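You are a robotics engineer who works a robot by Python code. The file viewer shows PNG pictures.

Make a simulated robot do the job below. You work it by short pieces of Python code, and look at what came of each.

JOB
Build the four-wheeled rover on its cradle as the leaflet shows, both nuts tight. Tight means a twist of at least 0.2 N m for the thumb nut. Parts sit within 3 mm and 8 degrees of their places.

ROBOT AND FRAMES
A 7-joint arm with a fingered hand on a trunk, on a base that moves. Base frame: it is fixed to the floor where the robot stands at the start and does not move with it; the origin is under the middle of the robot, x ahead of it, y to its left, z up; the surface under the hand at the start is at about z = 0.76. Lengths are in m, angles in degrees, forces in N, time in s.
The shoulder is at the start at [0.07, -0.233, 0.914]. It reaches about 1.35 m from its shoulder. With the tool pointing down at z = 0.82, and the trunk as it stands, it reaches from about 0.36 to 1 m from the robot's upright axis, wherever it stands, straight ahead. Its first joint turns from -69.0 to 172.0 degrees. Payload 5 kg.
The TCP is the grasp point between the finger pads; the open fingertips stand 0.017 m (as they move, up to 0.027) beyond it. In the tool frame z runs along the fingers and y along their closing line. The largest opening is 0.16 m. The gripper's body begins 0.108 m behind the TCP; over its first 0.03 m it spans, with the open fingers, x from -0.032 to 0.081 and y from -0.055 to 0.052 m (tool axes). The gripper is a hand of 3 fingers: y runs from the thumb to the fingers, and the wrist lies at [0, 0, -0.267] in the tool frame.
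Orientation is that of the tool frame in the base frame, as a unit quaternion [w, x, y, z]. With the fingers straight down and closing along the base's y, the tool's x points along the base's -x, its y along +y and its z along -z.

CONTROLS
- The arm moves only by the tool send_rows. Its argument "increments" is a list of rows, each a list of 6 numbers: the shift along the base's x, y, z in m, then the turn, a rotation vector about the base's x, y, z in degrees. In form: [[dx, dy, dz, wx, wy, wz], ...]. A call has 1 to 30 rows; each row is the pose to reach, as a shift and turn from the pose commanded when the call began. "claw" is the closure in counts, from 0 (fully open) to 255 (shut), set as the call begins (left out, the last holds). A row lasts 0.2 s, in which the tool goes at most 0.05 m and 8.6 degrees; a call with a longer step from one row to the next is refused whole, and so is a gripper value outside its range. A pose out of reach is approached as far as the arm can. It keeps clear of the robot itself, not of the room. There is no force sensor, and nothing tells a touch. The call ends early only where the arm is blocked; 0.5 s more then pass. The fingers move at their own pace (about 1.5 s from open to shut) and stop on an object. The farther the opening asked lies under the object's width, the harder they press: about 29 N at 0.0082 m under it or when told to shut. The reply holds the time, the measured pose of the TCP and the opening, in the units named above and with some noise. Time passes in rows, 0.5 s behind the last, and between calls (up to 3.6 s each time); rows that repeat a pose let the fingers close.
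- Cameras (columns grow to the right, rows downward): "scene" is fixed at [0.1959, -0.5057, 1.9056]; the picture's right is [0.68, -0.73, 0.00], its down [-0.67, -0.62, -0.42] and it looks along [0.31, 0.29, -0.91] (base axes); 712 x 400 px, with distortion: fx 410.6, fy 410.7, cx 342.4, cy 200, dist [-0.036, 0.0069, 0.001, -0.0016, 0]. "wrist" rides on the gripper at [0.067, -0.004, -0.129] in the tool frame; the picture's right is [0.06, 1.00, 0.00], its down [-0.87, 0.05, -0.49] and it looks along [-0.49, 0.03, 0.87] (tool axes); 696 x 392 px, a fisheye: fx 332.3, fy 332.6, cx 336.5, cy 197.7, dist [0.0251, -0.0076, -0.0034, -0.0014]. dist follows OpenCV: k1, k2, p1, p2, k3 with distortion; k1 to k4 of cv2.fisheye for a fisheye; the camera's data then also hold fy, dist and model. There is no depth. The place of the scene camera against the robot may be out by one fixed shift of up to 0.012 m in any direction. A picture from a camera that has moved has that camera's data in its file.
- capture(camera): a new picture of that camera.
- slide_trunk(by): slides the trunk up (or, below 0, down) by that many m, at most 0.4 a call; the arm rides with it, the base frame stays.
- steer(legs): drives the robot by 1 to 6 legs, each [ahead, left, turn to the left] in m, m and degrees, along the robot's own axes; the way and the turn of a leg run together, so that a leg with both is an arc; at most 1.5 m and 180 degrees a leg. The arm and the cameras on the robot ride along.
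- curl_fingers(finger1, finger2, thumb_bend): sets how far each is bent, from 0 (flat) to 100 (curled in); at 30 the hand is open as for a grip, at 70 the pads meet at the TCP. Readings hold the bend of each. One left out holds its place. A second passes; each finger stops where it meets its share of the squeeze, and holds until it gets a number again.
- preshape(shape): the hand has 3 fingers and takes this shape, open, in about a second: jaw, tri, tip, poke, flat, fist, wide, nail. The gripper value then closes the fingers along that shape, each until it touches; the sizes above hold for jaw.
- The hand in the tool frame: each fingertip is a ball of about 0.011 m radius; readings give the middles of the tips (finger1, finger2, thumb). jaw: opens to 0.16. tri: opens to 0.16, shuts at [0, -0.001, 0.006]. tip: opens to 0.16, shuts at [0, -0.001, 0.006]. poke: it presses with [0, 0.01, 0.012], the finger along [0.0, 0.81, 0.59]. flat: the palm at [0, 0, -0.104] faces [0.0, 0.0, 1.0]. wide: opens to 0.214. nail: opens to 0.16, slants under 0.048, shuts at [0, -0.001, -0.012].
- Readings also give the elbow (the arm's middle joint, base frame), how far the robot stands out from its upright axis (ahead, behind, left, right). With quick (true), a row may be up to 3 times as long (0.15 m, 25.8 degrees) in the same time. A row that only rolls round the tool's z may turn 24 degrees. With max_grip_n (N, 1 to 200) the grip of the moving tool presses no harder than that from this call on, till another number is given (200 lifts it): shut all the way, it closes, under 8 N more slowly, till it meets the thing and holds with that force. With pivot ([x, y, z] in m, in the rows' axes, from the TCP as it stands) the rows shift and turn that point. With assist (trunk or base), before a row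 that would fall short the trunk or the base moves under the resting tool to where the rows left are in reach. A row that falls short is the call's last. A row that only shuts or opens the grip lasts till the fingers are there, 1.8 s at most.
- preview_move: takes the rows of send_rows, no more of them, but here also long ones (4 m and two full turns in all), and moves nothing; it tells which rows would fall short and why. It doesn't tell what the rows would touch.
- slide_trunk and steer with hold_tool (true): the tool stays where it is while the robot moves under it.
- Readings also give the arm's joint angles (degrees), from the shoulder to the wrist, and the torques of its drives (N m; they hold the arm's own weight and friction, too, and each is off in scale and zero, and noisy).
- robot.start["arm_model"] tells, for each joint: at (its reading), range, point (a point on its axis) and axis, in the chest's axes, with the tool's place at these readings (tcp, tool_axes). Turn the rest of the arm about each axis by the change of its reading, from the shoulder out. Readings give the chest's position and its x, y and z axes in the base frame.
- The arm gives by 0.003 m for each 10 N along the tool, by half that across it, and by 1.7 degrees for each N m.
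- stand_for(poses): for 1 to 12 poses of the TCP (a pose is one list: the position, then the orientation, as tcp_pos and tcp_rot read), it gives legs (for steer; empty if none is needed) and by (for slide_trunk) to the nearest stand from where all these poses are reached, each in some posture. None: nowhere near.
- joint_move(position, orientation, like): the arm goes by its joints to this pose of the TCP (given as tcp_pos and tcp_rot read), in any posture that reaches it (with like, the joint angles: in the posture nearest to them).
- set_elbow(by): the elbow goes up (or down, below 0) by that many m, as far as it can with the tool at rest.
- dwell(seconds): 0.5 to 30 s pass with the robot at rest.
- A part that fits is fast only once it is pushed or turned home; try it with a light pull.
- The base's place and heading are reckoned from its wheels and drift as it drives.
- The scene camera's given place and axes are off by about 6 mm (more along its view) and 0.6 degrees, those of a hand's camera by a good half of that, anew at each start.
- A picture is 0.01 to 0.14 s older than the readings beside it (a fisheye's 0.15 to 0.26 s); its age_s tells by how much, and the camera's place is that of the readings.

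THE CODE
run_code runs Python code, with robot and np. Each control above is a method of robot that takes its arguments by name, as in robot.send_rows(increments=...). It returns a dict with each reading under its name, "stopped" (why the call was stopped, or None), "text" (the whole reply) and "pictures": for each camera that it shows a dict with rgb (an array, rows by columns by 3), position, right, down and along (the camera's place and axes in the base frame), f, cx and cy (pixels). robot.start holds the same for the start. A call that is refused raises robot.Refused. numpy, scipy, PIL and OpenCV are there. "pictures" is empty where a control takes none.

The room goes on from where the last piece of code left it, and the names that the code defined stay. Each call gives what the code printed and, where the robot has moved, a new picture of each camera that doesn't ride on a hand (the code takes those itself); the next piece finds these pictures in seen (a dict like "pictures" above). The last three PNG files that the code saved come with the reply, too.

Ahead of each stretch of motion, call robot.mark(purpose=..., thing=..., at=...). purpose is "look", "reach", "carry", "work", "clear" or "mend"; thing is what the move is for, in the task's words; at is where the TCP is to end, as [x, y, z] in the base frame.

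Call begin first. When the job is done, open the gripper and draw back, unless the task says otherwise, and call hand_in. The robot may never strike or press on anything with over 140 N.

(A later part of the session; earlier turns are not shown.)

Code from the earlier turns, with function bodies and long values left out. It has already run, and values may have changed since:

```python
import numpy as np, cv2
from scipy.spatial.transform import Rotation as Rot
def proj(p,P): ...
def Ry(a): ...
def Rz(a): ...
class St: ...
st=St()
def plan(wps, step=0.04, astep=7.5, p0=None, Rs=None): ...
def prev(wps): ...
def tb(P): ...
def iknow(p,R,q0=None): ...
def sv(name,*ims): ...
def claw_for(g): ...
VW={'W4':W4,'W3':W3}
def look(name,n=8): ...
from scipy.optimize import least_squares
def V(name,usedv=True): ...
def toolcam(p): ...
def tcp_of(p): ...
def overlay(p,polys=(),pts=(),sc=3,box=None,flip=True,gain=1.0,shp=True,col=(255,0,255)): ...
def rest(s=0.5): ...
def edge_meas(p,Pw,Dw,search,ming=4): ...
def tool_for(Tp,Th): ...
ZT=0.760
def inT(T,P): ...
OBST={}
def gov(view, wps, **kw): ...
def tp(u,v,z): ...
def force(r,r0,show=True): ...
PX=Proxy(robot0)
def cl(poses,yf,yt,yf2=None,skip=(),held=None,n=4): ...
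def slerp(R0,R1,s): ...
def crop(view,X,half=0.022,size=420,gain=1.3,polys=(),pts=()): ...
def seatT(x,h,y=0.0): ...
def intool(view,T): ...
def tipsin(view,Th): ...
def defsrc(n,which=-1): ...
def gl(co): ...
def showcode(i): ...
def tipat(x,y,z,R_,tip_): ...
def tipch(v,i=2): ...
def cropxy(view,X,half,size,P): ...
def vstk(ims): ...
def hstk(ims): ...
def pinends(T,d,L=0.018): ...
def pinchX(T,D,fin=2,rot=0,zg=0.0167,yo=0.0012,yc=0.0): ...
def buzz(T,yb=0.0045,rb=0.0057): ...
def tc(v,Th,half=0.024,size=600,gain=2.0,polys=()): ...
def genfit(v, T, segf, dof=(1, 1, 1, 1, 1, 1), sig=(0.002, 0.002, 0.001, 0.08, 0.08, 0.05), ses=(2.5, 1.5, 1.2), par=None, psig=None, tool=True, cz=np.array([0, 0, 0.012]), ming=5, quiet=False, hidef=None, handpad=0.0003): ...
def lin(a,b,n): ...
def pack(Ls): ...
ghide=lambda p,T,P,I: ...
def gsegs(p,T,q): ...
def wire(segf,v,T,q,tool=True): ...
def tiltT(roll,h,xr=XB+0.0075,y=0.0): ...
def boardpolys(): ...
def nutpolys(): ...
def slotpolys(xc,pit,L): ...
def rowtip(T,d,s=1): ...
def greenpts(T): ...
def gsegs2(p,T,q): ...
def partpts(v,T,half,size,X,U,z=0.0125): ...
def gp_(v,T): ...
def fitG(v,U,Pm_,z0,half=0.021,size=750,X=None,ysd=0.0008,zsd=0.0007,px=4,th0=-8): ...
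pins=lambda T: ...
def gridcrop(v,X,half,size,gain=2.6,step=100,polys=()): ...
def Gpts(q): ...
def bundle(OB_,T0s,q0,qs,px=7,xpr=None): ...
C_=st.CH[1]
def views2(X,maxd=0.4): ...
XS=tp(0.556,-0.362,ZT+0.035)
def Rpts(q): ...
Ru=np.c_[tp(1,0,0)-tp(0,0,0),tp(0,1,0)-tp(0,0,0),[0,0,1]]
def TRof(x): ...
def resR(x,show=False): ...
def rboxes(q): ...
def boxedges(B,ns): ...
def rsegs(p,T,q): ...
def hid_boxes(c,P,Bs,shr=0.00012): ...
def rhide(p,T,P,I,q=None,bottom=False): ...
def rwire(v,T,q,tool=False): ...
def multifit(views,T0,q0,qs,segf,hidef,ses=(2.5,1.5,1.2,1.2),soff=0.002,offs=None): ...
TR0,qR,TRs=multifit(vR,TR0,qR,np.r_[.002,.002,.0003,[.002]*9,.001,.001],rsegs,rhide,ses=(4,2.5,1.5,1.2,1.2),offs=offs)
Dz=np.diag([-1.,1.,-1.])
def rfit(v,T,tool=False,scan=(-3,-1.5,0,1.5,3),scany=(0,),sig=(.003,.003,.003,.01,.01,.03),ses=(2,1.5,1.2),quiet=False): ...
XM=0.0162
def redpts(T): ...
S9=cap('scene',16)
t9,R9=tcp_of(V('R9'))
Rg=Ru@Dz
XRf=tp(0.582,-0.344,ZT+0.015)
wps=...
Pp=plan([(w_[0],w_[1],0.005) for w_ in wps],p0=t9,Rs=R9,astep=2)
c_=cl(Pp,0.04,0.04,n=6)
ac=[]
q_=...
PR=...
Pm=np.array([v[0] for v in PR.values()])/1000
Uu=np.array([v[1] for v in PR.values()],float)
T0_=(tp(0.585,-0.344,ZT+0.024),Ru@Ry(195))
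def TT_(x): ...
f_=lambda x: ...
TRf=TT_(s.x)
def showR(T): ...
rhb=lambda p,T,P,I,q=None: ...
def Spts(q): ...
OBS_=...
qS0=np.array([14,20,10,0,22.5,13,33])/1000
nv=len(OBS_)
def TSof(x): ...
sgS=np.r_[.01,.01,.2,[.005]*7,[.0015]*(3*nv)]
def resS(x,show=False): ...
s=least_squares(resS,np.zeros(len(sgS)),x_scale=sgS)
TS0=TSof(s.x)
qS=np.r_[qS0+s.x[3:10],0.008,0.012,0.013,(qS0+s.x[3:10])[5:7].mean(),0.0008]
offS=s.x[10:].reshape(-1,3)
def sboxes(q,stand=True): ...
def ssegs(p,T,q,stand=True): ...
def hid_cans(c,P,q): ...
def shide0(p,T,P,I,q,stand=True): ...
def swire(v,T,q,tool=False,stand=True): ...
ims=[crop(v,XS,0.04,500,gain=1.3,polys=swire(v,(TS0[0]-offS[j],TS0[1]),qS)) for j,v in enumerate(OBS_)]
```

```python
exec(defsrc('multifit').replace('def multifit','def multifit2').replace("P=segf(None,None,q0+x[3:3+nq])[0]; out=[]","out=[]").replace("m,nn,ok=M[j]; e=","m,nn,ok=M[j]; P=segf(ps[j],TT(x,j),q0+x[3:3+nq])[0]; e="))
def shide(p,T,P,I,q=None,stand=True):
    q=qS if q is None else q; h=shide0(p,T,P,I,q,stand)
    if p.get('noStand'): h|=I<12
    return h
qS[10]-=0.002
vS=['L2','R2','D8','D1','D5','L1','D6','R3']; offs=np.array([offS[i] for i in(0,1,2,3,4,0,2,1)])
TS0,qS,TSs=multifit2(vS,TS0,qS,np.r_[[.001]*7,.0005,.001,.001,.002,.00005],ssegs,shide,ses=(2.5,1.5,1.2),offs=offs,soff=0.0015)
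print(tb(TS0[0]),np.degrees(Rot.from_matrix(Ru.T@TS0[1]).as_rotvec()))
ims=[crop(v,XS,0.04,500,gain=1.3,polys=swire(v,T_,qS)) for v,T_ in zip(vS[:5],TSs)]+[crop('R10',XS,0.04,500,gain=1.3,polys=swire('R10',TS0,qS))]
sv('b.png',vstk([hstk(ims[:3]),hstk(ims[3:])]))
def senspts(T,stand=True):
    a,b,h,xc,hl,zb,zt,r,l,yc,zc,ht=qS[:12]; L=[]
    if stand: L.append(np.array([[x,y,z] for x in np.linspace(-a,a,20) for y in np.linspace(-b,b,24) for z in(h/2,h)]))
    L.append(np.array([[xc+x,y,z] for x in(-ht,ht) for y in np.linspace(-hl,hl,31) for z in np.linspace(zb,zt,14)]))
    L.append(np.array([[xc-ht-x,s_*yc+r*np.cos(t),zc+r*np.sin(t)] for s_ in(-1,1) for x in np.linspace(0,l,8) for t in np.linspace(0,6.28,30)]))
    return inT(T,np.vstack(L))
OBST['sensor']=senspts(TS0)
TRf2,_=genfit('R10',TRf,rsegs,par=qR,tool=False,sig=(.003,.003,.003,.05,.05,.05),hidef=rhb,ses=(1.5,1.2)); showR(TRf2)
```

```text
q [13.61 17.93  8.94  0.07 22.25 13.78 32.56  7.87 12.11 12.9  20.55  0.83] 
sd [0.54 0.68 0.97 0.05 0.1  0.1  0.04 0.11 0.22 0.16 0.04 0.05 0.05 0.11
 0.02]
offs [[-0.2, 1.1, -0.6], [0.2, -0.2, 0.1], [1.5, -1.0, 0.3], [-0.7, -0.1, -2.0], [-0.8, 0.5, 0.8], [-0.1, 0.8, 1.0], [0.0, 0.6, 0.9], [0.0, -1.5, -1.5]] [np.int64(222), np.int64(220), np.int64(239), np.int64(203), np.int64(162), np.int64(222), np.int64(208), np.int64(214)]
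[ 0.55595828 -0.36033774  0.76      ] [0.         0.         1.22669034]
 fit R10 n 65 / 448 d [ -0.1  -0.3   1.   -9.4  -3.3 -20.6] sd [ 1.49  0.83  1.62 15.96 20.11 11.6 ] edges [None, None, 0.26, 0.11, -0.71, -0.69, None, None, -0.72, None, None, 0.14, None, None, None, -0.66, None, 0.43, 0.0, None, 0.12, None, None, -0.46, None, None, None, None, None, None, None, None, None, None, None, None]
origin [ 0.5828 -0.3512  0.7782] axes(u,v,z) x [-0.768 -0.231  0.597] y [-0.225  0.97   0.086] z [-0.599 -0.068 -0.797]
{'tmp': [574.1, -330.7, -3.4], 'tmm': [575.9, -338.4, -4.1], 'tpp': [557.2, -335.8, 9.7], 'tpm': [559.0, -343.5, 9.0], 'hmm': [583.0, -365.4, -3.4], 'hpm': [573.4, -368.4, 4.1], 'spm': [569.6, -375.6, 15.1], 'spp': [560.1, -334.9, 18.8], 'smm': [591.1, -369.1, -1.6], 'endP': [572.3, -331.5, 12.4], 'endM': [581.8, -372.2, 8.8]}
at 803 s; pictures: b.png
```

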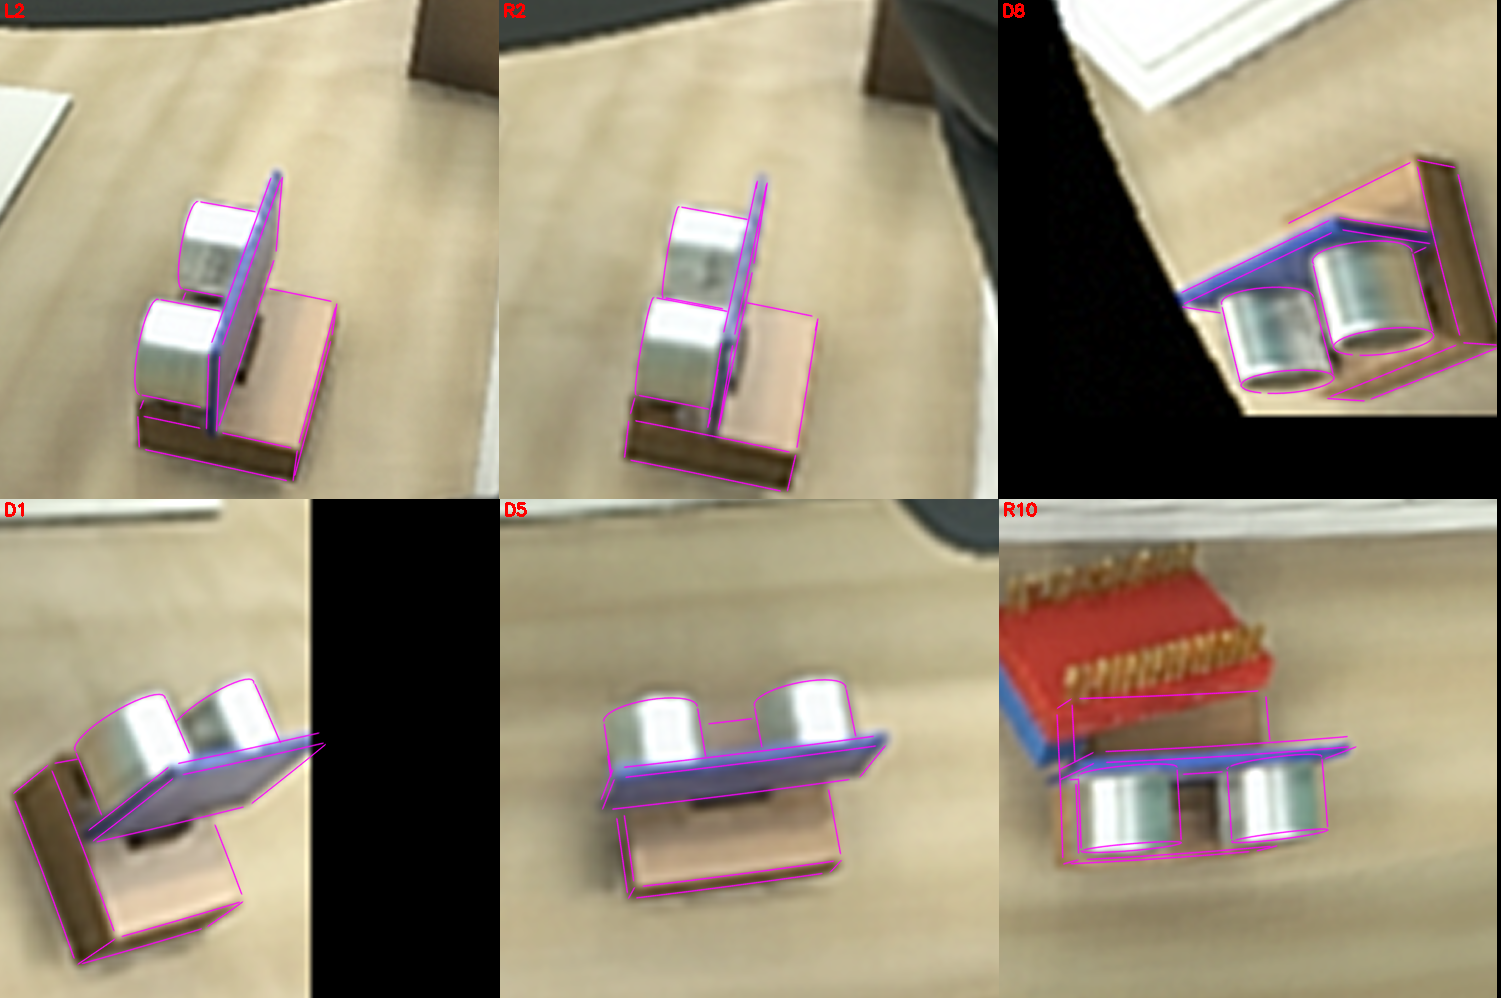

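```python
for k in ('strip1','strip2','rest','wFL','wRL','cradle'):
    U=tb(OBST[k]); print(k,np.round(U.min(0),3),np.round(U.max(0),3))
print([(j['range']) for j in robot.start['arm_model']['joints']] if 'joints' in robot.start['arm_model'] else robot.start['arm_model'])
Tt=(tp(0,0,ZT),Ru)
VW['Sc9']=S9
P_=np.array([[u,v,0] for u in np.arange(0.2,0.61,0.05) for v in np.arange(-0.05,0.31,0.05)]); uv=proj(S9,inT(Tt,P_))
im=cv2.resize(S9['rgb'][60:260,140:340],None,fx=5,fy=5,interpolation=cv2.INTER_CUBIC)
for (u,v,_),q in zip(P_,uv):
    x,y=int((q[0]-140+.5)*5),int((q[1]-60+.5)*5); cv2.drawMarker(im,(x,y),(255,0,255),cv2.MARKER_CROSS,8,1); cv2.putText(im,'%d,%d'%(round(u*100),round(v*100)),(x+3,y-3),0,0.35,(0,0,0),1)
sv('a.png',im)
print(defsrc('ik'))
```

```text
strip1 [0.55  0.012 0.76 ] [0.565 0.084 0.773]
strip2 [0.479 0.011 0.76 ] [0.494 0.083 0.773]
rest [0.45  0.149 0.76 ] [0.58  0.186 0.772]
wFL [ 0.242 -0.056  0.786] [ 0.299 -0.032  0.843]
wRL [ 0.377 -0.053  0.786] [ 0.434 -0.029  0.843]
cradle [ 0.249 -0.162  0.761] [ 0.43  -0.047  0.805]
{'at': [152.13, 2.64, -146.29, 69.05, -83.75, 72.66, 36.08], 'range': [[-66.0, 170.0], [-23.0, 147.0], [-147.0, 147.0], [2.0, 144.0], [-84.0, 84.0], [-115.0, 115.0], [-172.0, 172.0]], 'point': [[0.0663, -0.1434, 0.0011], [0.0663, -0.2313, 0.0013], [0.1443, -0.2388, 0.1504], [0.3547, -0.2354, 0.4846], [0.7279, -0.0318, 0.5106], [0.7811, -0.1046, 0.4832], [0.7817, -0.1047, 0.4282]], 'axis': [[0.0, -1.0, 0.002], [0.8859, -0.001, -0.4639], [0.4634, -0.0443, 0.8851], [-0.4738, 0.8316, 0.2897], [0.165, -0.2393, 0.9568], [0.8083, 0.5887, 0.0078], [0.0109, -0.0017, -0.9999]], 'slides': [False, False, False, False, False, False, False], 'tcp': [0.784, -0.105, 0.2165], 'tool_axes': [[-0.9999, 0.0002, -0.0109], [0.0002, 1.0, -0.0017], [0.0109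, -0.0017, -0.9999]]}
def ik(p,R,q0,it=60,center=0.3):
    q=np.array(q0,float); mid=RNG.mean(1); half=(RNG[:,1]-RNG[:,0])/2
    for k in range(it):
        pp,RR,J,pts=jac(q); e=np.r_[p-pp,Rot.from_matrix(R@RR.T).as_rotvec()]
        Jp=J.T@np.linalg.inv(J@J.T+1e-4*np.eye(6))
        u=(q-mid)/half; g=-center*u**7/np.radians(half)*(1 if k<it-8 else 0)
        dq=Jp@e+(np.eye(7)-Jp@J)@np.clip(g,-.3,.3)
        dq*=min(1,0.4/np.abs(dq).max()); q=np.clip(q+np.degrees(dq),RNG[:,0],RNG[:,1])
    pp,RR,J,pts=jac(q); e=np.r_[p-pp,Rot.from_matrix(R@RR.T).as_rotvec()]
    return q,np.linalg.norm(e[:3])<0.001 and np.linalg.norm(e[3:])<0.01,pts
at 803 s; pictures: a.png
```

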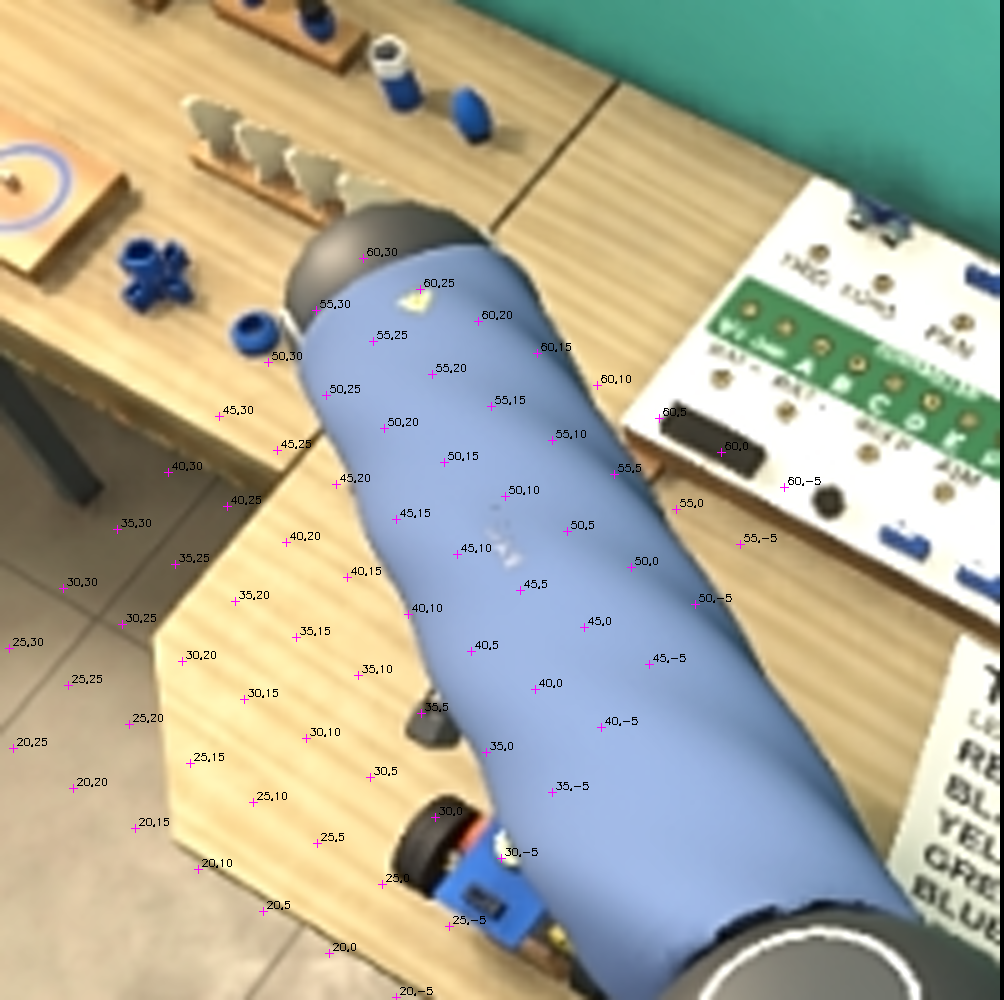

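```python
def frame3(a,c):
    a=np.array(a,float); a/=np.linalg.norm(a); c=np.array(c,float); c-=a*(c@a); c/=np.linalg.norm(c); return np.c_[a,np.cross(c,a),c]
def pinchP(T,fin,zdir,x0=0.0,z0=0.0095,y0=0.0,yf=0.0298,yt=0.0298,sgn=1):
    f=np.array([0.015 if fin==1 else -0.015,yf,0.0055]); t=np.array([0,-yt,0.0053])
    R_=frame3(sgn*T[1][:,1],zdir)@frame3(f-t,[0,0,1]).T
    return T[0]+T[1]@[x0,y0,z0]-R_@((f+t)/2),R_
def onTable(T,c):
    K=inT(T,np.array([(-11,20,21),(-11,12,21),(-9.75,-15.75,18),(-14,-21,12)])/1000); d=c-T[0]; d/=np.linalg.norm(d)
    return (T[0]+d*(ZT-np.sort(K[:,2])[:2].mean())/d[2],T[1])
TRa=onTable(((TRf[0]+TRf2[0])/2,slerp(TRf[1],TRf2[1],0.5)),V('R10')['position']); showR(TRa)
OBST['red']=redpts(TRa)
p1,Rp1=pinchP(TRa,2,[0,0,-1],x0=0.002)
for yf1 in (0.04,0.05,0.06): print(yf1,cl([(p1,Rp1)],yf1,0.035,yf2=0.035,n=5))
print(iknow(p1,Rp1))
Th1=(Rp1.T@(TRa[0]-p1),Rp1.T@TRa[1])
def sideT(u,v,psi,lean=0):   # lying on its -x side, part +y along v turned by psi, top toward -u
    R_=Ru@Rz(psi)@Ry(-90-lean); return (tp(u,v,ZT)+Ru@Rz(psi)@[0.012,0,0]-R_@[-0.014,0,0.012]-Ru@Rz(psi)@[0.012,0,0],R_)
for psi in (0,15,30,-15):
    Ts_=sideT(0.29,0.08,psi); p2,Rp2=tool_for(Ts_,Th1); q2=iknow(p2,Rp2); print(psi,'place',q2,round(np.degrees(np.arccos(-Rp2[2,2]))),cl([(p2,Rp2)],0.05,0.03,yf2=0.03,n=3,skip=('red',)))
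    q_=q2[0]
    for d in (-20,20,45,60,70,80):
        p3,Rp3=pinchP(Ts_,1,Ru@Rz(psi)@[np.sin(np.radians(d)),0,-np.cos(np.radians(d))],z0=0.0105); r_=iknow(p3,Rp3,q_); q_=r_[0]
        if d>=45: print('   d',d,r_)
for b in (10,20,30,40):
    p4,Rp4=pinchP(seatT(XM,-0.0066),1,C_@[-np.sin(np.radians(b)),0,-np.cos(np.radians(b))],z0=0.0105); print('socket b',b,iknow(p4,Rp4),cl([(p4,Rp4)],0.03,0.03,yf2=0.045,n=4))
```

```text
origin [ 0.5821 -0.3497  0.7821] axes(u,v,z) x [-0.769 -0.221  0.599] y [-0.22   0.972  0.076] z [-0.6   -0.073 -0.797]
{'tmp': [573.6, -329.3, 0.3], 'tmm': [575.3, -337.1, -0.3], 'tpp': [556.6, -334.2, 13.5], 'tpm': [558.4, -342.0, 12.9], 'hmm': [582.3, -364.2, 0.7], 'hpm': [572.6, -366.9, 8.2], 'spm': [568.7, -374.1, 19.3], 'spp': [559.5, -333.2, 22.5], 'smm': [590.3, -367.9, 2.5], 'endP': [571.8, -330.0, 16.1], 'endM': [581.0, -370.8, 12.9]}
0.04 [('table', 1.8, 'thtip'), ('red', 3.4, 'thtip'), ('sensor', 4.9, 'thtip'), ('leaflet', 10.5, 'thtip'), ('card', 29.6, 'f1tip')]
0.05 [('table', 1.8, 'thtip'), ('red', 3.4, 'thtip'), ('sensor', 4.9, 'thtip'), ('leaflet', 10.5, 'thtip'), ('card', 26.0, 'f1tip')]
0.06 [('table', 1.8, 'thtip'), ('red', 3.4, 'thtip'), ('sensor', 4.9, 'thtip'), ('leaflet', 10.5, 'thtip'), ('card', 22.6, 'f1tip')]
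(array([  84.,   50., -112.,   63.,  -64.,   12.,  -10.]), np.True_, np.float64(0.059))
0 place (array([  89.,   15., -138.,   80.,  -70.,   55.,   40.]), np.True_, np.float64(0.246)) 53 [('table', 4.6, 'thtip'), ('wRL', 42.6, 'thprox'), ('cradle', 50.1, 'thprox')]
   d 45 (array([  68.,   41., -115.,  131.,  -55.,  -83.,   88.]), np.True_, np.float64(0.222))
   d 60 (array([  68.,   34., -125.,  128.,  -62., -103.,  105.]), np.True_, np.float64(0.183))
   d 70 (array([  66.,   30., -130.,  124.,  -59., -115.,  108.]), np.False_, np.float64(0.169))
   d 80 (array([  69.,   23., -143.,  121.,  -44., -115.,  107.]), np.False_, np.float64(0.16))
15 place (array([  91.,    6., -144.,   79.,  -73.,   54.,   28.]), np.True_, np.float64(0.259)) 53 [('table', 4.6, 'thtip'), ('wRL', 52.3, 'thprox'), ('cradle', 66.4, 'thprox')]
   d 45 (array([  45.,   56., -102.,  132.,   23.,  -64.,  -12.]), np.True_, np.float64(0.261))
   d 60 (array([ 21.,  53., -87., 128.,  54., -45., -48.]), np.True_, np.float64(0.166))
   d 70 (array([  7.,  50., -74., 125.,  54., -30., -53.]), np.True_, np.float64(0.126))
   d 80 (array([ -2.,  47., -65., 120.,  52., -15., -55.]), np.True_, np.float64(0.098))
30 place (array([  92.,   -0., -147.,   79.,  -77.,   50.,   18.]), np.True_, np.float64(0.28)) 53 [('table', 4.6, 'thtip'), ('wRL', 69.4, 'thprox'), ('rest', 71.3, 'palm')]
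   d 45 (array([ 43.,  62., -94., 130.,   3., -49.,  -8.]), np.True_, np.float64(0.274))
   d 60 (array([ 27.,  62., -89., 128.,  31., -34., -33.]), np.True_, np.float64(0.242))
   d 70 (array([ 19.,  60., -84., 124.,  40., -22., -40.]), np.True_, np.float64(0.211))
   d 80 (array([ 12.,  57., -80., 119.,  45.,  -9., -43.]), np.True_, np.float64(0.181))
-15 place (array([  86.,   25., -130.,   83.,  -67.,   52.,   53.]), np.True_, np.float64(0.194)) 53 [('table', 4.6, 'thtip'), ('wRL', 22.6, 'palm'), ('wFL', 32.3, 'thprox')]
   d 45 (array([  90.,   -7., -147.,  128.,  -84.,  -57.,  172.]), np.False_, np.float64(0.413))
   d 60 (array([  85.,  -23., -147.,  132.,  -84.,  -57.,  172.]), np.False_, np.float64(0.433))
   d 70 (array([  81.,  -23., -147.,  133.,  -84.,  -58.,  172.]), np.False_, np.float64(0.399))
   d 80 (array([  78.,  -23., -147.,  135.,  -84.,  -59.,  172.]), np.False_, np.float64(0.371))
socket b 10 (array([ 100.,   49., -123.,  109.,  -69.,    7.,   71.]), np.True_, np.float64(0.144)) [('sock', -0.8, 'thtip'), ('pcb', 1.3, 'thtip'), ('nutF', 15.2, 'f2tip'), ('wRL', 15.7, 'f2tip')]
socket b 20 (array([ 102.,   43., -128.,  101.,  -70.,   19.,   68.]), np.True_, np.float64(0.134)) [('sock', -0.8, 'thtip'), ('pcb', -0.3, 'f2tip'), ('wRL', 12.1, 'f2tip'), ('nutF', 15.6, 'f2tip')]
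socket b 30 (array([ 102.,   37., -134.,   93.,  -72.,   31.,   63.]), np.True_, np.float64(0.131)) [('sock', -0.8, 'thtip'), ('pcb', -0.2, 'f2tip'), ('wRL', 9.1, 'f2tip'), ('barF', 11.0, 'f2tip')]
socket b 40 (array([ 101.,   29., -141.,   85.,  -74.,   44.,   56.]), np.True_, np.float64(0.135)) [('sock', -0.8, 'thtip'), ('pcb', 1.2, 'thtip'), ('wRL', 5.7, 'f2tip'), ('barF', 6.5, 'f2tip')]
at 803 s; pictures: none, as the robot has not moved
```

```python
def pinchQ(T,fin,zdir,pf,pt,yf=0.0298,yt=0.0298):
    # pf, pt: where the finger's and the thumb's reported tips go, in the part's frame (mm)
    f=np.array([0.015 if fin==1 else -0.015,yf,0.0058]); t=np.array([0,-yt,0.0053]); A,B=inT(T,np.array([pf,pt])/1000)
    R_=frame3(A-B,zdir)@frame3(f-t,[0,0,1]).T
    return (A+B)/2-R_@((f+t)/2),R_
p1,Rp1=pinchQ(TRa,2,[0,0,-1],(2.5,30.7,11),(2.5,-30.7,10))
t10,R10=tcp_of(V('R10'))
wps=[(p1+Ru@[0.002,0.03,0.058],slerp(R10,Rp1,0.6),0.035),(p1+[0,0,0.027],Rp1,0.025)]
Pp=plan([(w_[0],w_[1],0.003) for w_ in wps],p0=t10,Rs=R10,astep=2)
c_=cl(Pp,0.0392,0.0406,yf2=0.038,n=5); print(c_)
print(cl(plan([(p1,Rp1,0.002)],p0=wps[-1][0],Rs=Rp1),0.0392,0.0406,yf2=0.038,n=5))
if c_[0][1]>3 and 'every row is in reach' in prev(wps):
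    PX.mark(purpose='mend',thing='red motor driver module, picked up again',at=p1.tolist())
    gov('R10',wps); rest(); look('R11',n=16); rR0=st.last; print(st.last['fingertips'],st.last['bend'])
    sv('a.png',crop('R11',XRf,0.06,1100,gain=1.5,polys=rwire('R11',TRa,qR)+swire('R11',TS0,qS)))
```

```text
[('red', 13.6, 'thtip'), ('sensor', 14.2, 'f1tip'), ('testboard', 22.1, 'f2tip'), ('leaflet', 22.8, 'thtip'), ('table', 28.3, 'thtip')]
[('table', 1.3, 'thtip'), ('sensor', 4.4, 'f1tip'), ('red', 7.3, 'f2tip'), ('leaflet', 8.7, 'thtip'), ('card', 28.5, 'f1tip')]
every row is in reach
fingertips at the last pose, as now bent (base frame): [[0.594, -0.219, 0.803], [0.618, -0.201, 0.803], [0.655, -0.271, 0.799]]
t 804.4 tcp [0.6249, -0.2393, 0.8082] err mm [ 1.5 -1.7 -0.7] deg [0.2 0.2 0.2] gap 0.0558 stopped None
[[0.0143, 0.0392, 0.0061], [-0.0149, 0.0379, 0.0065], [-0.0001, -0.0406, 0.0054]] [56.0, 56.0, 56.0]
at 805 s; pictures: scene, a.png
```

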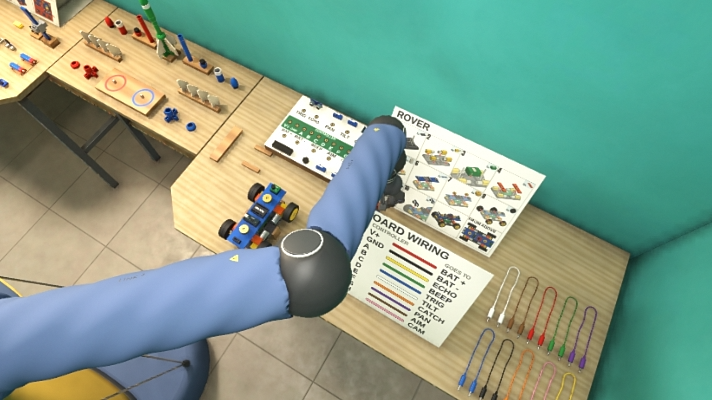

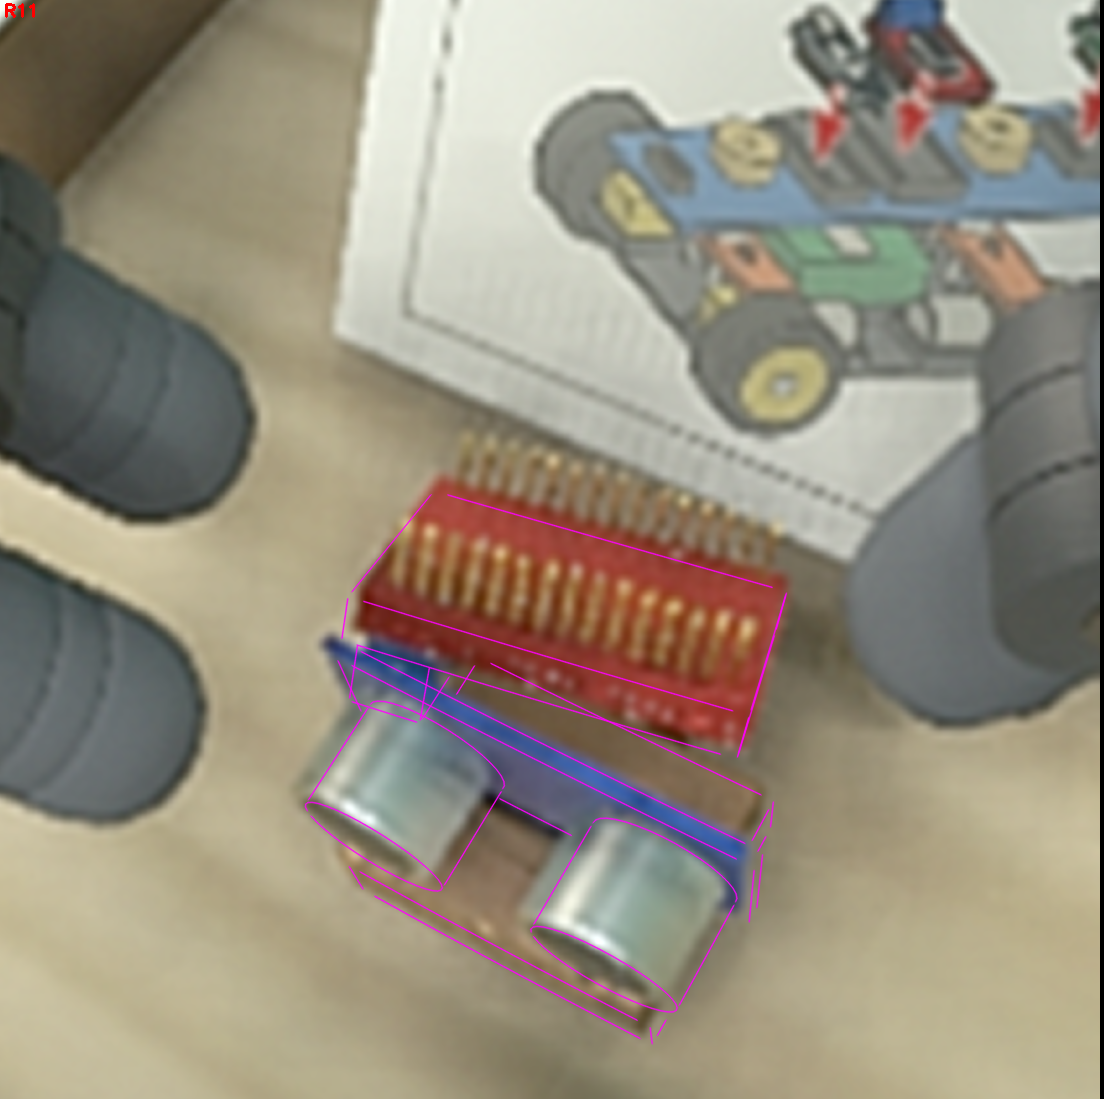

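```python
def sfit(v,T,**kw):
    return genfit(v,T,ssegs,par=qS,tool=False,hidef=kw.pop('hidef',shide),dof=kw.pop('dof',(1,1,1,0,0,0)),sig=kw.pop('sig',(.002,.002,.002,.05,.05,.05)),cz=np.array([0,0,.02]),**kw)[0]
def shide2(p,T,P,I):
    Pw=inT(T,P); return shide(p,T,P,I)|hid_boxes(TRa[1].T@(p['position']-TRa[0]),(Pw-TRa[0])@TRa[1],[B+np.array([[-.002]*3,[.002]*3]) for B in rboxes(qR)])
for v in('R10','R11'):
    T_=sfit(v,TS0,ses=(4,2.5,1.5,1.2),hidef=shide2); print(v,np.round(Ru.T@(T_[0]-TS0[0])*1000,1)); globals()['TS_'+v]=T_
sv('a.png',gridcrop('R11',XRf,0.03,1200,gain=1.8))
sv('b.png',hstk([crop(v,XS,0.04,700,gain=1.3,polys=swire(v,globals()['TS_'+v],qS)) for v in('R10','R11')]))
```

```text
fit R10 n 206 / 496 d [-0.9  1.3 -0.4] sd [0.07 0.23 0.58] edges [-0.16, None, 0.23, None, None, None, 0.04, -0.01, None, -0.66, 0.04, -0.32, 0.45, None, 0.18, -0.12, None, None, None, None, -0.23, -0.8, -0.01, -0.28, -0.47, -0.01, -0.14, -0.01, -0.32, 0.17, -0.27, 0.16]
R10 [-0.9  1.3 -0.4]
 fit R11 n 209 / 496 d [0.1 1.5 0.9] sd [0.1  0.09 0.36] edges [0.4, -0.69, 0.83, -0.03, None, -0.77, None, None, None, 0.79, -0.08, -0.31, None, -0.38, -1.08, -0.14, None, 0.25, -0.15, None, None, -0.65, -0.16, -0.13, -0.35, 0.17, -0.66, 0.18, -0.44, 0.23, -0.45, -0.13]
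R11 [0.  1.5 0.9]
at 805 s; pictures: a.png, b.png
```

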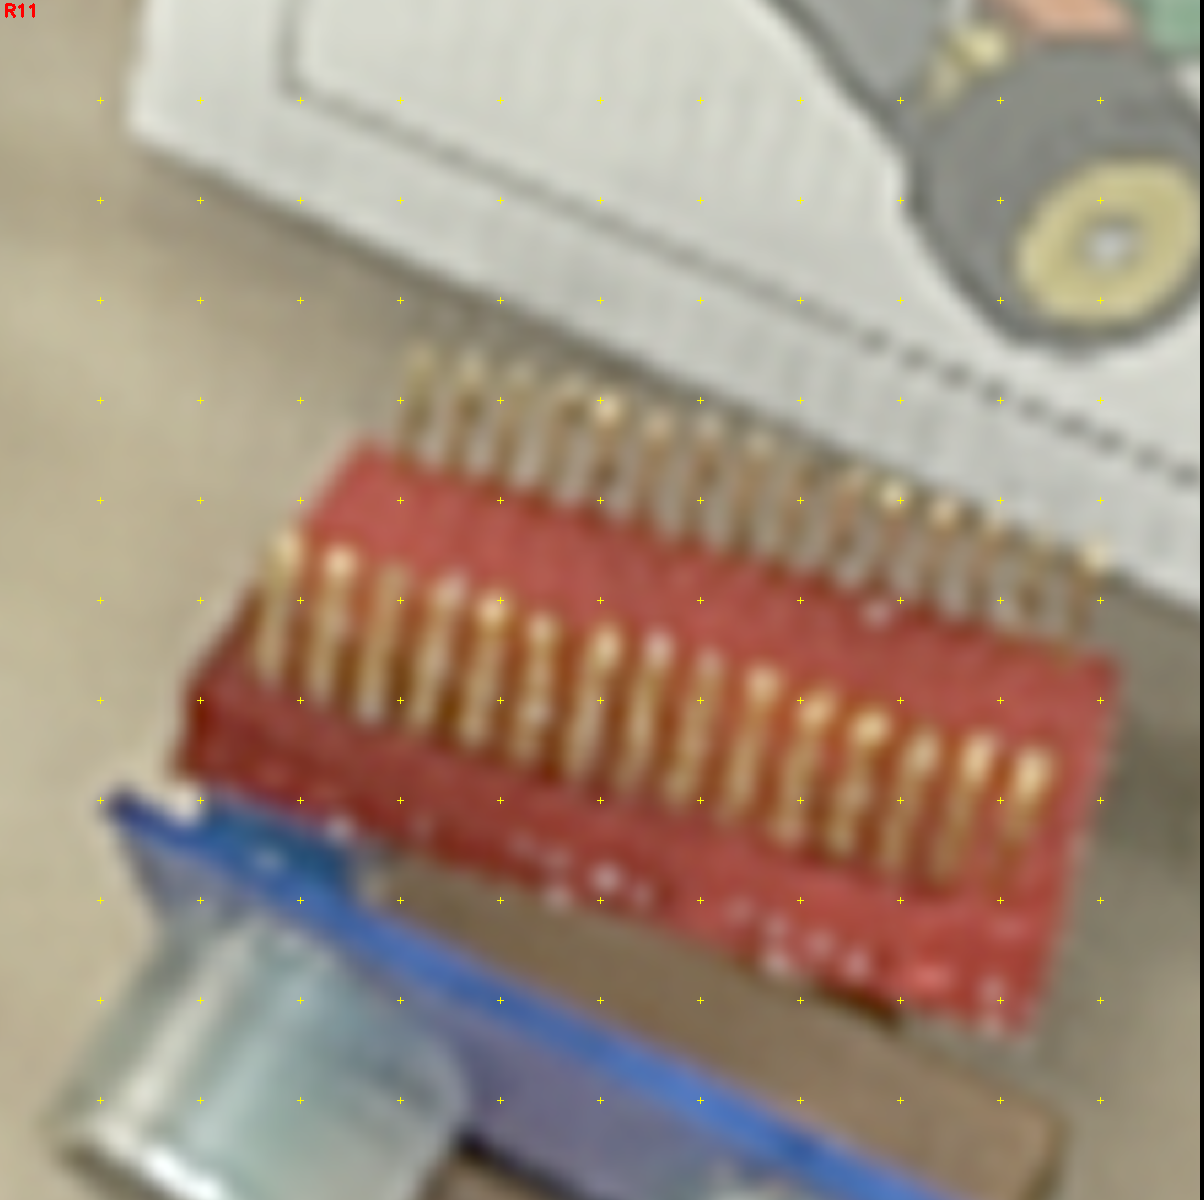

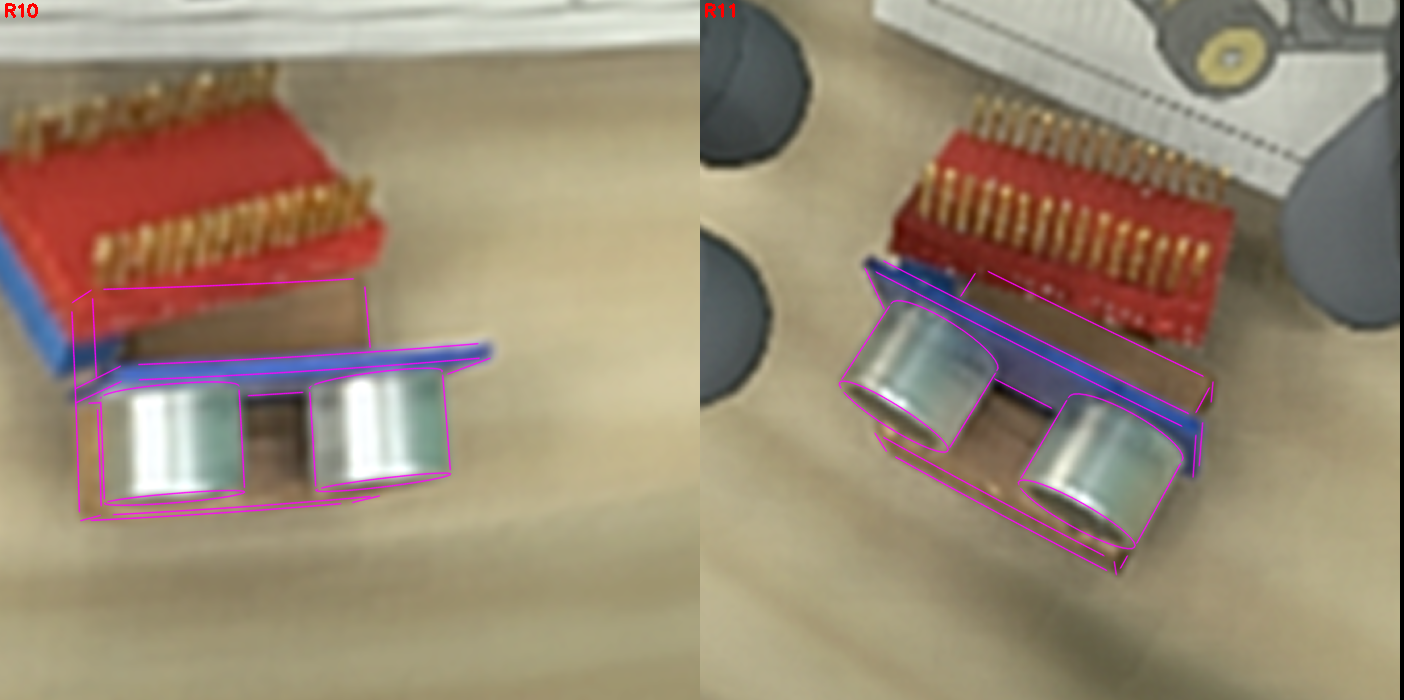

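```python
def Rp2(q):
    px,pz,zb=q; P={'bpp':(14,21,zb),'bmp':(-14,21,zb),'bmm':(-14,-21,zb),'bpm':(14,-21,zb),'spp':(14,21,12),'spm':(14,-21,12),'smp':(-14,21,12),'smm':(-14,-21,12),'tpp':(11,20,21),'tmp':(-11,20,21),'p1':(px,17.8,pz),'p2':(px,-17.8,pz),'p3':(-px,17.8,pz),'p4':(-px,-17.8,pz),'q1':(px,17.8,zb),'q2':(px,-17.8,zb)}
    return {k:np.array(v)/1000 for k,v in P.items()}
OO={'R10':(0.05,1000,4,{k:v[1] for k,v in PR.items()}),'R11':(0.03,1200,6,dict(bmp=(355,430),bmm=(1123,662),bpp=(188,690),spp=(170,775),spm=(1030,1040),p1=(288,537),p2=(1032,762),q1=(266,680),p3=(425,348),p4=(1098,548)))}
q0_=np.array([11.5,0,6.9]); sg_=np.r_[[.005]*3,[.1]*3,.5,1,.5,[.0005]*6]
def TT_(x): return (TRa[0]+x[:3],Rot.from_rotvec(x[3:6]).as_matrix()@TRa[1])
def f_(x,show=False):
    P=Rp2(q0_+x[6:9]); T=TT_(x); out=[]
    for j,(v,(h,sz,sd,U)) in enumerate(OO.items()):
        X=inT(T,np.array([P[k] for k in U]))+(globals()['TS_'+v][0]-TS0[0])+x[9+3*j:12+3*j]; e=cropxy(v,XRf,h,sz,X)-np.array(list(U.values()),float); out.append(e.ravel()/sd)
        if show: print(v,np.round(e).astype(int).tolist())
    K=inT(T,np.array([(-11,20,21),(-11,12,21),(-9.75,-15.75,18)])/1000)[:,2]-ZT
    return np.r_[np.concatenate(out),x/sg_,K[:2].min()/0.0007,K[2]/0.0015]
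s=least_squares(f_,np.zeros(15),x_scale=sg_); f_(s.x,True); print(np.round(q0_+s.x[6:9],2),np.round(s.x[9:]*1000,1),np.round(np.sqrt(np.diag(np.linalg.inv(s.jac.T@s.jac)))[:6]*1000,1))
TRb=TT_(s.x); showR(TRb)
TR11=(TRb[0]+(TS_R11[0]-TS0[0])+s.x[12:15],TRb[1]); ThR=intool('R11',TR11); tipsin('R11',ThR)
sv('a.png',crop('R11',XRf,0.03,1000,gain=1.8,polys=rwire('R11',TR11,qR)))
```

```text
R10 [[18, 1], [-2, -3], [-11, -5], [6, 7], [-1, 1], [-2, 5], [0, -1], [-6, 2], [-3, -8], [-1, -1], [5, -3], [-9, 6], [4, -3]]
R11 [[6, 12], [7, 3], [-7, -8], [-3, -1], [-3, -5], [-1, 3], [3, -1], [-3, -3], [3, 5], [1, -3]]
[11.42 -0.53  6.9 ] [ 0.1 -0.1 -0.3 -0.   0.1 -0. ] [0.4 0.4 0.5 7.3 7.1 3.4]
origin [ 0.5836 -0.3515  0.7816] axes(u,v,z) x [-0.781 -0.235  0.579] y [-0.222  0.97   0.095] z [-0.584 -0.054 -0.81 ]
{'tmp': [575.5, -330.6, 0.1], 'tmm': [577.2, -338.4, -0.6], 'tpp': [558.3, -335.8, 12.9], 'tpm': [560.1, -343.6, 12.1], 'hmm': [584.2, -365.4, -0.1], 'hpm': [574.4, -368.4, 7.1], 'spm': [570.3, -375.8, 18.0], 'spp': [561.0, -335.0, 22.0], 'smm': [592.2, -369.2, 1.8], 'endP': [573.4, -331.6, 15.9], 'endM': [582.7, -372.4, 11.9]}
  in tool [-16.2  -5.3  24.7] yaw -166.8 up [31.9  9.2]
  tips in part [[43.2, 36.1, 9.0], [19.6, 42.0, -7.1], [17.3, -37.7, -12.4]]
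at 805 s; pictures: a.png
```

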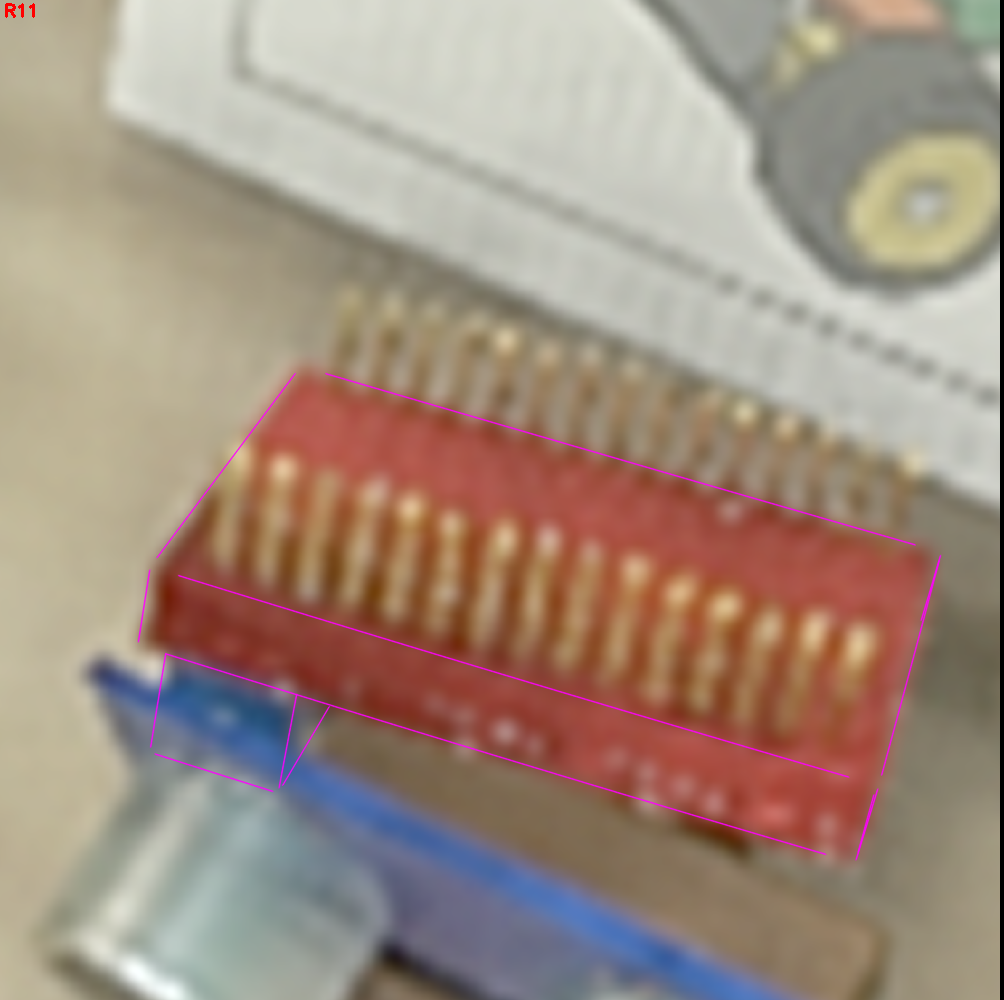

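```python
PF1,PT1=(2.5,30.7,10.8),(3.5,-30.7,9.3)
p1,Rp1=pinchQ(TR11,2,[0,0,-1],PF1,PT1)
OBST['red']=redpts(TR11); OBST['sensor']=senspts(TS_R11)
t11,R11=tcp_of(V('R11')); print(np.round(Ru.T@(p1-t11)*1000,1))
wps=[(p1+[0,0,0.017],Rp1,0.007),(p1+[0,0,0.003],Rp1,0.005)]
c_=cl(plan([(w_[0],w_[1],0.002) for w_ in wps],p0=t11,Rs=R11),0.0392,0.0406,yf2=0.038,n=5); print(c_)
if c_[0][1]>2.5:
    gov('R11',wps); rest(); look('R12',n=16); force(st.last,rR0); rR0=st.last; print(st.last['fingertips'],st.last['bend'])
    TS_R12=sfit('R12',TS_R11,ses=(4,2.5,1.5,1.2),hidef=shide2); TR12=(TR11[0]+TS_R12[0]-TS_R11[0],TR11[1])
    ThR=intool('R12',TR12); tipsin('R12',ThR)
    sv('a.png',crop('R12',XRf,0.055,1200,gain=1.6,polys=rwire('R12',TR12,qR)+swire('R12',TS_R12,qS)))
```

```text
[  1.6  -0.7 -25.7]
[('sensor', 2.4, 'f1tip'), ('table', 5.0, 'thtip'), ('red', 7.6, 'f2tip'), ('leaflet', 10.0, 'thtip'), ('card', 31.6, 'f1tip')]
at 805 s; pictures: none, as the robot has not moved
```

```python
p1,Rp1=pinchQ(TR11,2,[0,0,-1],PF1,PT1,yf=0.0273,yt=0.0323)
wps=[(p1+[0,0,0.017],Rp1,0.007),(p1+[0,0,0.003],Rp1,0.005)]
c_=cl(plan([(w_[0],w_[1],0.002) for w_ in wps],p0=t11,Rs=R11),0.0392,0.0406,yf2=0.038,n=5); print(c_)
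if c_[0][1]>3.5:
    gov('R11',wps); rest(); look('R12',n=16); force(st.last,rR0); rR0=st.last; print(st.last['fingertips'],st.last['bend'])
    TS_R12=sfit('R12',TS_R11,ses=(4,2.5,1.5,1.2),hidef=shide2); TR12=(TR11[0]+TS_R12[0]-TS_R11[0],TR11[1])
    ThR=intool('R12',TR12); tipsin('R12',ThR)
    sv('a.png',crop('R12',XRf,0.055,1200,gain=1.6,polys=rwire('R12',TR12,qR)+swire('R12',TS_R12,qS)))
```

```text
[('sensor', 4.9, 'f1tip'), ('table', 5.2, 'thtip'), ('red', 6.1, 'thtip'), ('leaflet', 10.9, 'thtip'), ('card', 30.8, 'f1tip')]
t 806.2 tcp [0.6247, -0.2352, 0.7839] err mm [ 1.2  0.9 -2.5] deg [-0.3  0.2  0.1] gap 0.0558 stopped None
  F(chassis axes) [ 0.1 -0.1 -0.3] resid [ 0.27  0.14 -0.65 -0.52  0.05  0.15 -0.06]
[[0.0143, 0.0392, 0.0061], [-0.0149, 0.0379, 0.0065], [-0.0001, -0.0406, 0.0054]] [56.0, 56.0, 56.0]
 fit R12 n 126 / 496 d [ 0.6 -0.8 -0.6] sd [0.12 0.09 0.34] edges [0.69, -0.35, 0.15, None, None, 0.04, None, None, None, 0.49, -0.31, -0.01, -0.71, 0.09, 0.11, -0.0, None, -0.2, None, None, None, -0.0, None, -0.4, 0.02, 0.81, -0.01, -0.35, -0.21, 0.57, 0.29, 0.25]
  in tool [-17.   -6.6   1.9] yaw -166.6 up [31.9  9.2]
  tips in part [[31.1, 36.5, 28.2], [7.4, 42.5, 12.1], [5.0, -37.2, 6.8]]
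at 807 s; pictures: scene, a.png
```

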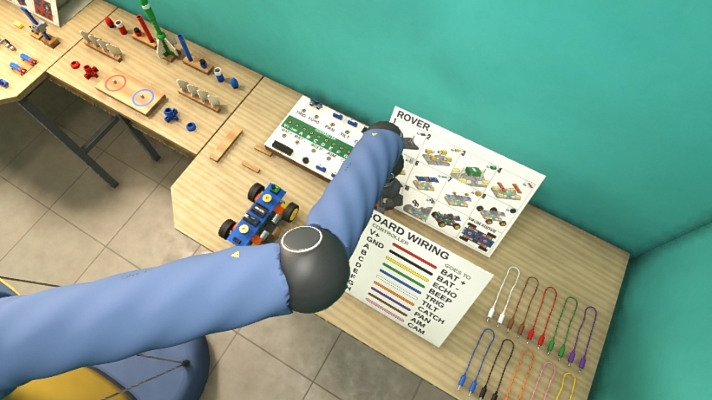

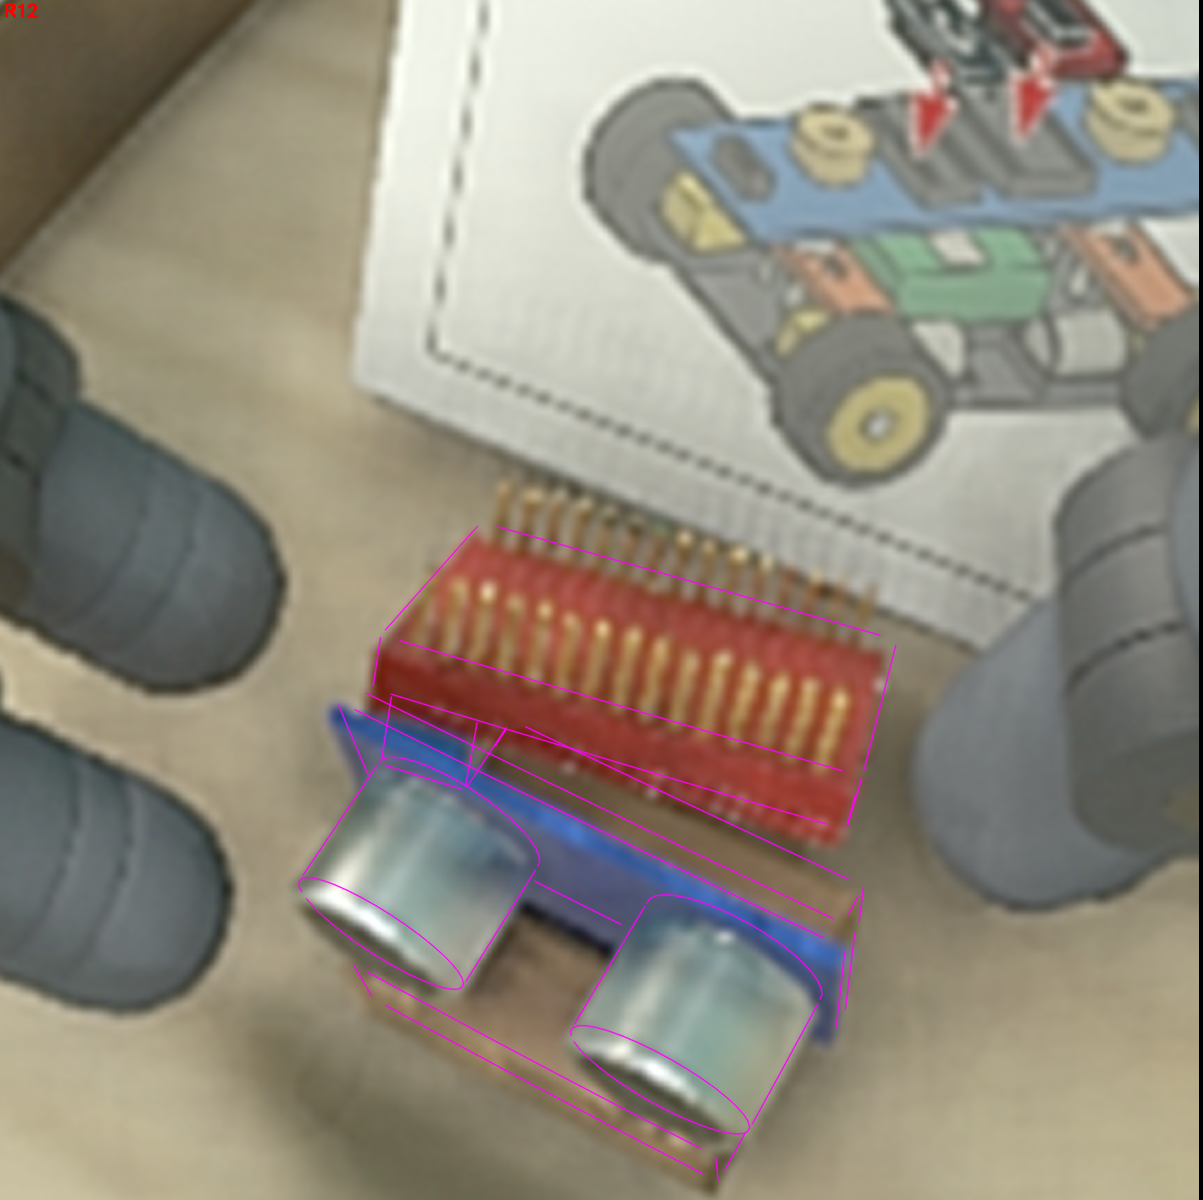

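```python
def mfit(v,T,segf,par,hidef,tool=False,rng=(-2,0,2),ses=(2,1.5,1.2),**kw):
    best=None; p=toolcam(VW[v]) if tool else V(v)
    for a in rng:
      for b in rng:
        T_,_=genfit(v,(T[0]+p['right']*a/1000+p['down']*b/1000,T[1]),segf,par=par,tool=tool,hidef=hidef,ses=ses,quiet=True,**kw)
        P,Dd,I=segf(p,T_,par); Pw=inT(T_,P); m,nn,ok=edge_meas(p,Pw,Dd@T_[1].T,1.2,ming=6); ok&=~hidef(p,T_,P,I)
        e=((proj(p,Pw).reshape(-1,2)-m)*nn).sum(1); sc=(ok*np.exp(-e**2/(2*0.4**2))).sum()
        if best is None or sc>best[0]: best=(sc,T_)
    return genfit(v,best[1],segf,par=par,tool=tool,hidef=hidef,ses=(1.2,),**kw)[0]
TS_R12=mfit('R12',TS_R11,ssegs,qS,shide2,dof=(1,1,1,0,0,0),sig=(.002,.002,.002,1,1,1)); print(np.round(Ru.T@(TS_R12[0]-TS_R11[0])*1000,1))
TR12=(TR11[0]+TS_R12[0]-TS_R11[0],TR11[1]); ThR=intool('R12',TR12); tipsin('R12',ThR)
def rhide3(p,T,P,I): return rhide(p,T,P,I,bottom=True)|(I>=12)
T_=mfit('R12',TR12,rsegs,qR,rhide3,rng=(-1,0,1),dof=(1,1,1,0,0,0),sig=(.001,.001,.001,1,1,1)); tipsin('R12',intool('R12',T_))
sv('a.png',crop('R12',XRf,0.055,1200,gain=1.6,polys=rwire('R12',TR12,qR)+swire('R12',TS_R12,qS)))
```

```text
fit R12 n 188 / 496 d [-0.1 -0.   0.2] sd [0.1  0.08 0.3 ] edges [None, 0.14, None, -1.02, None, -0.3, None, None, None, -0.51, 0.36, None, -0.22, 0.28, -0.36, -0.25, None, 0.76, 0.17, None, None, -0.27, -0.01, -0.44, -0.71, -0.13, -0.3, 0.22, -0.55, 0.04, -0.29, 0.53]
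[-1.4 -1.4  0.2]
  in tool [-15.   -6.1   1.1] yaw -166.6 up [31.9  9.2]
  tips in part [[28.9, 36.5, 27.6], [5.2, 42.5, 11.5], [2.8, -37.2, 6.2]]
 fit R12 n 47 / 448 d [ 0.3  0.  -0.2] sd [0.8  0.09 0.47] edges [0.04, None, -0.97, 0.09, -0.76, -0.06, None, None, None, None, None, -0.44, None, None, None, None, None, None, None, None, None, None, None, None, None, None, None, None, None, None, None, None, None, None, None, None]
  in tool [-14.7  -5.8   0.5] yaw -166.6 up [31.9  9.2]
  tips in part [[28.3, 36.3, 28.0], [4.6, 42.3, 11.9], [2.2, -37.4, 6.6]]
at 807 s; pictures: a.png
```

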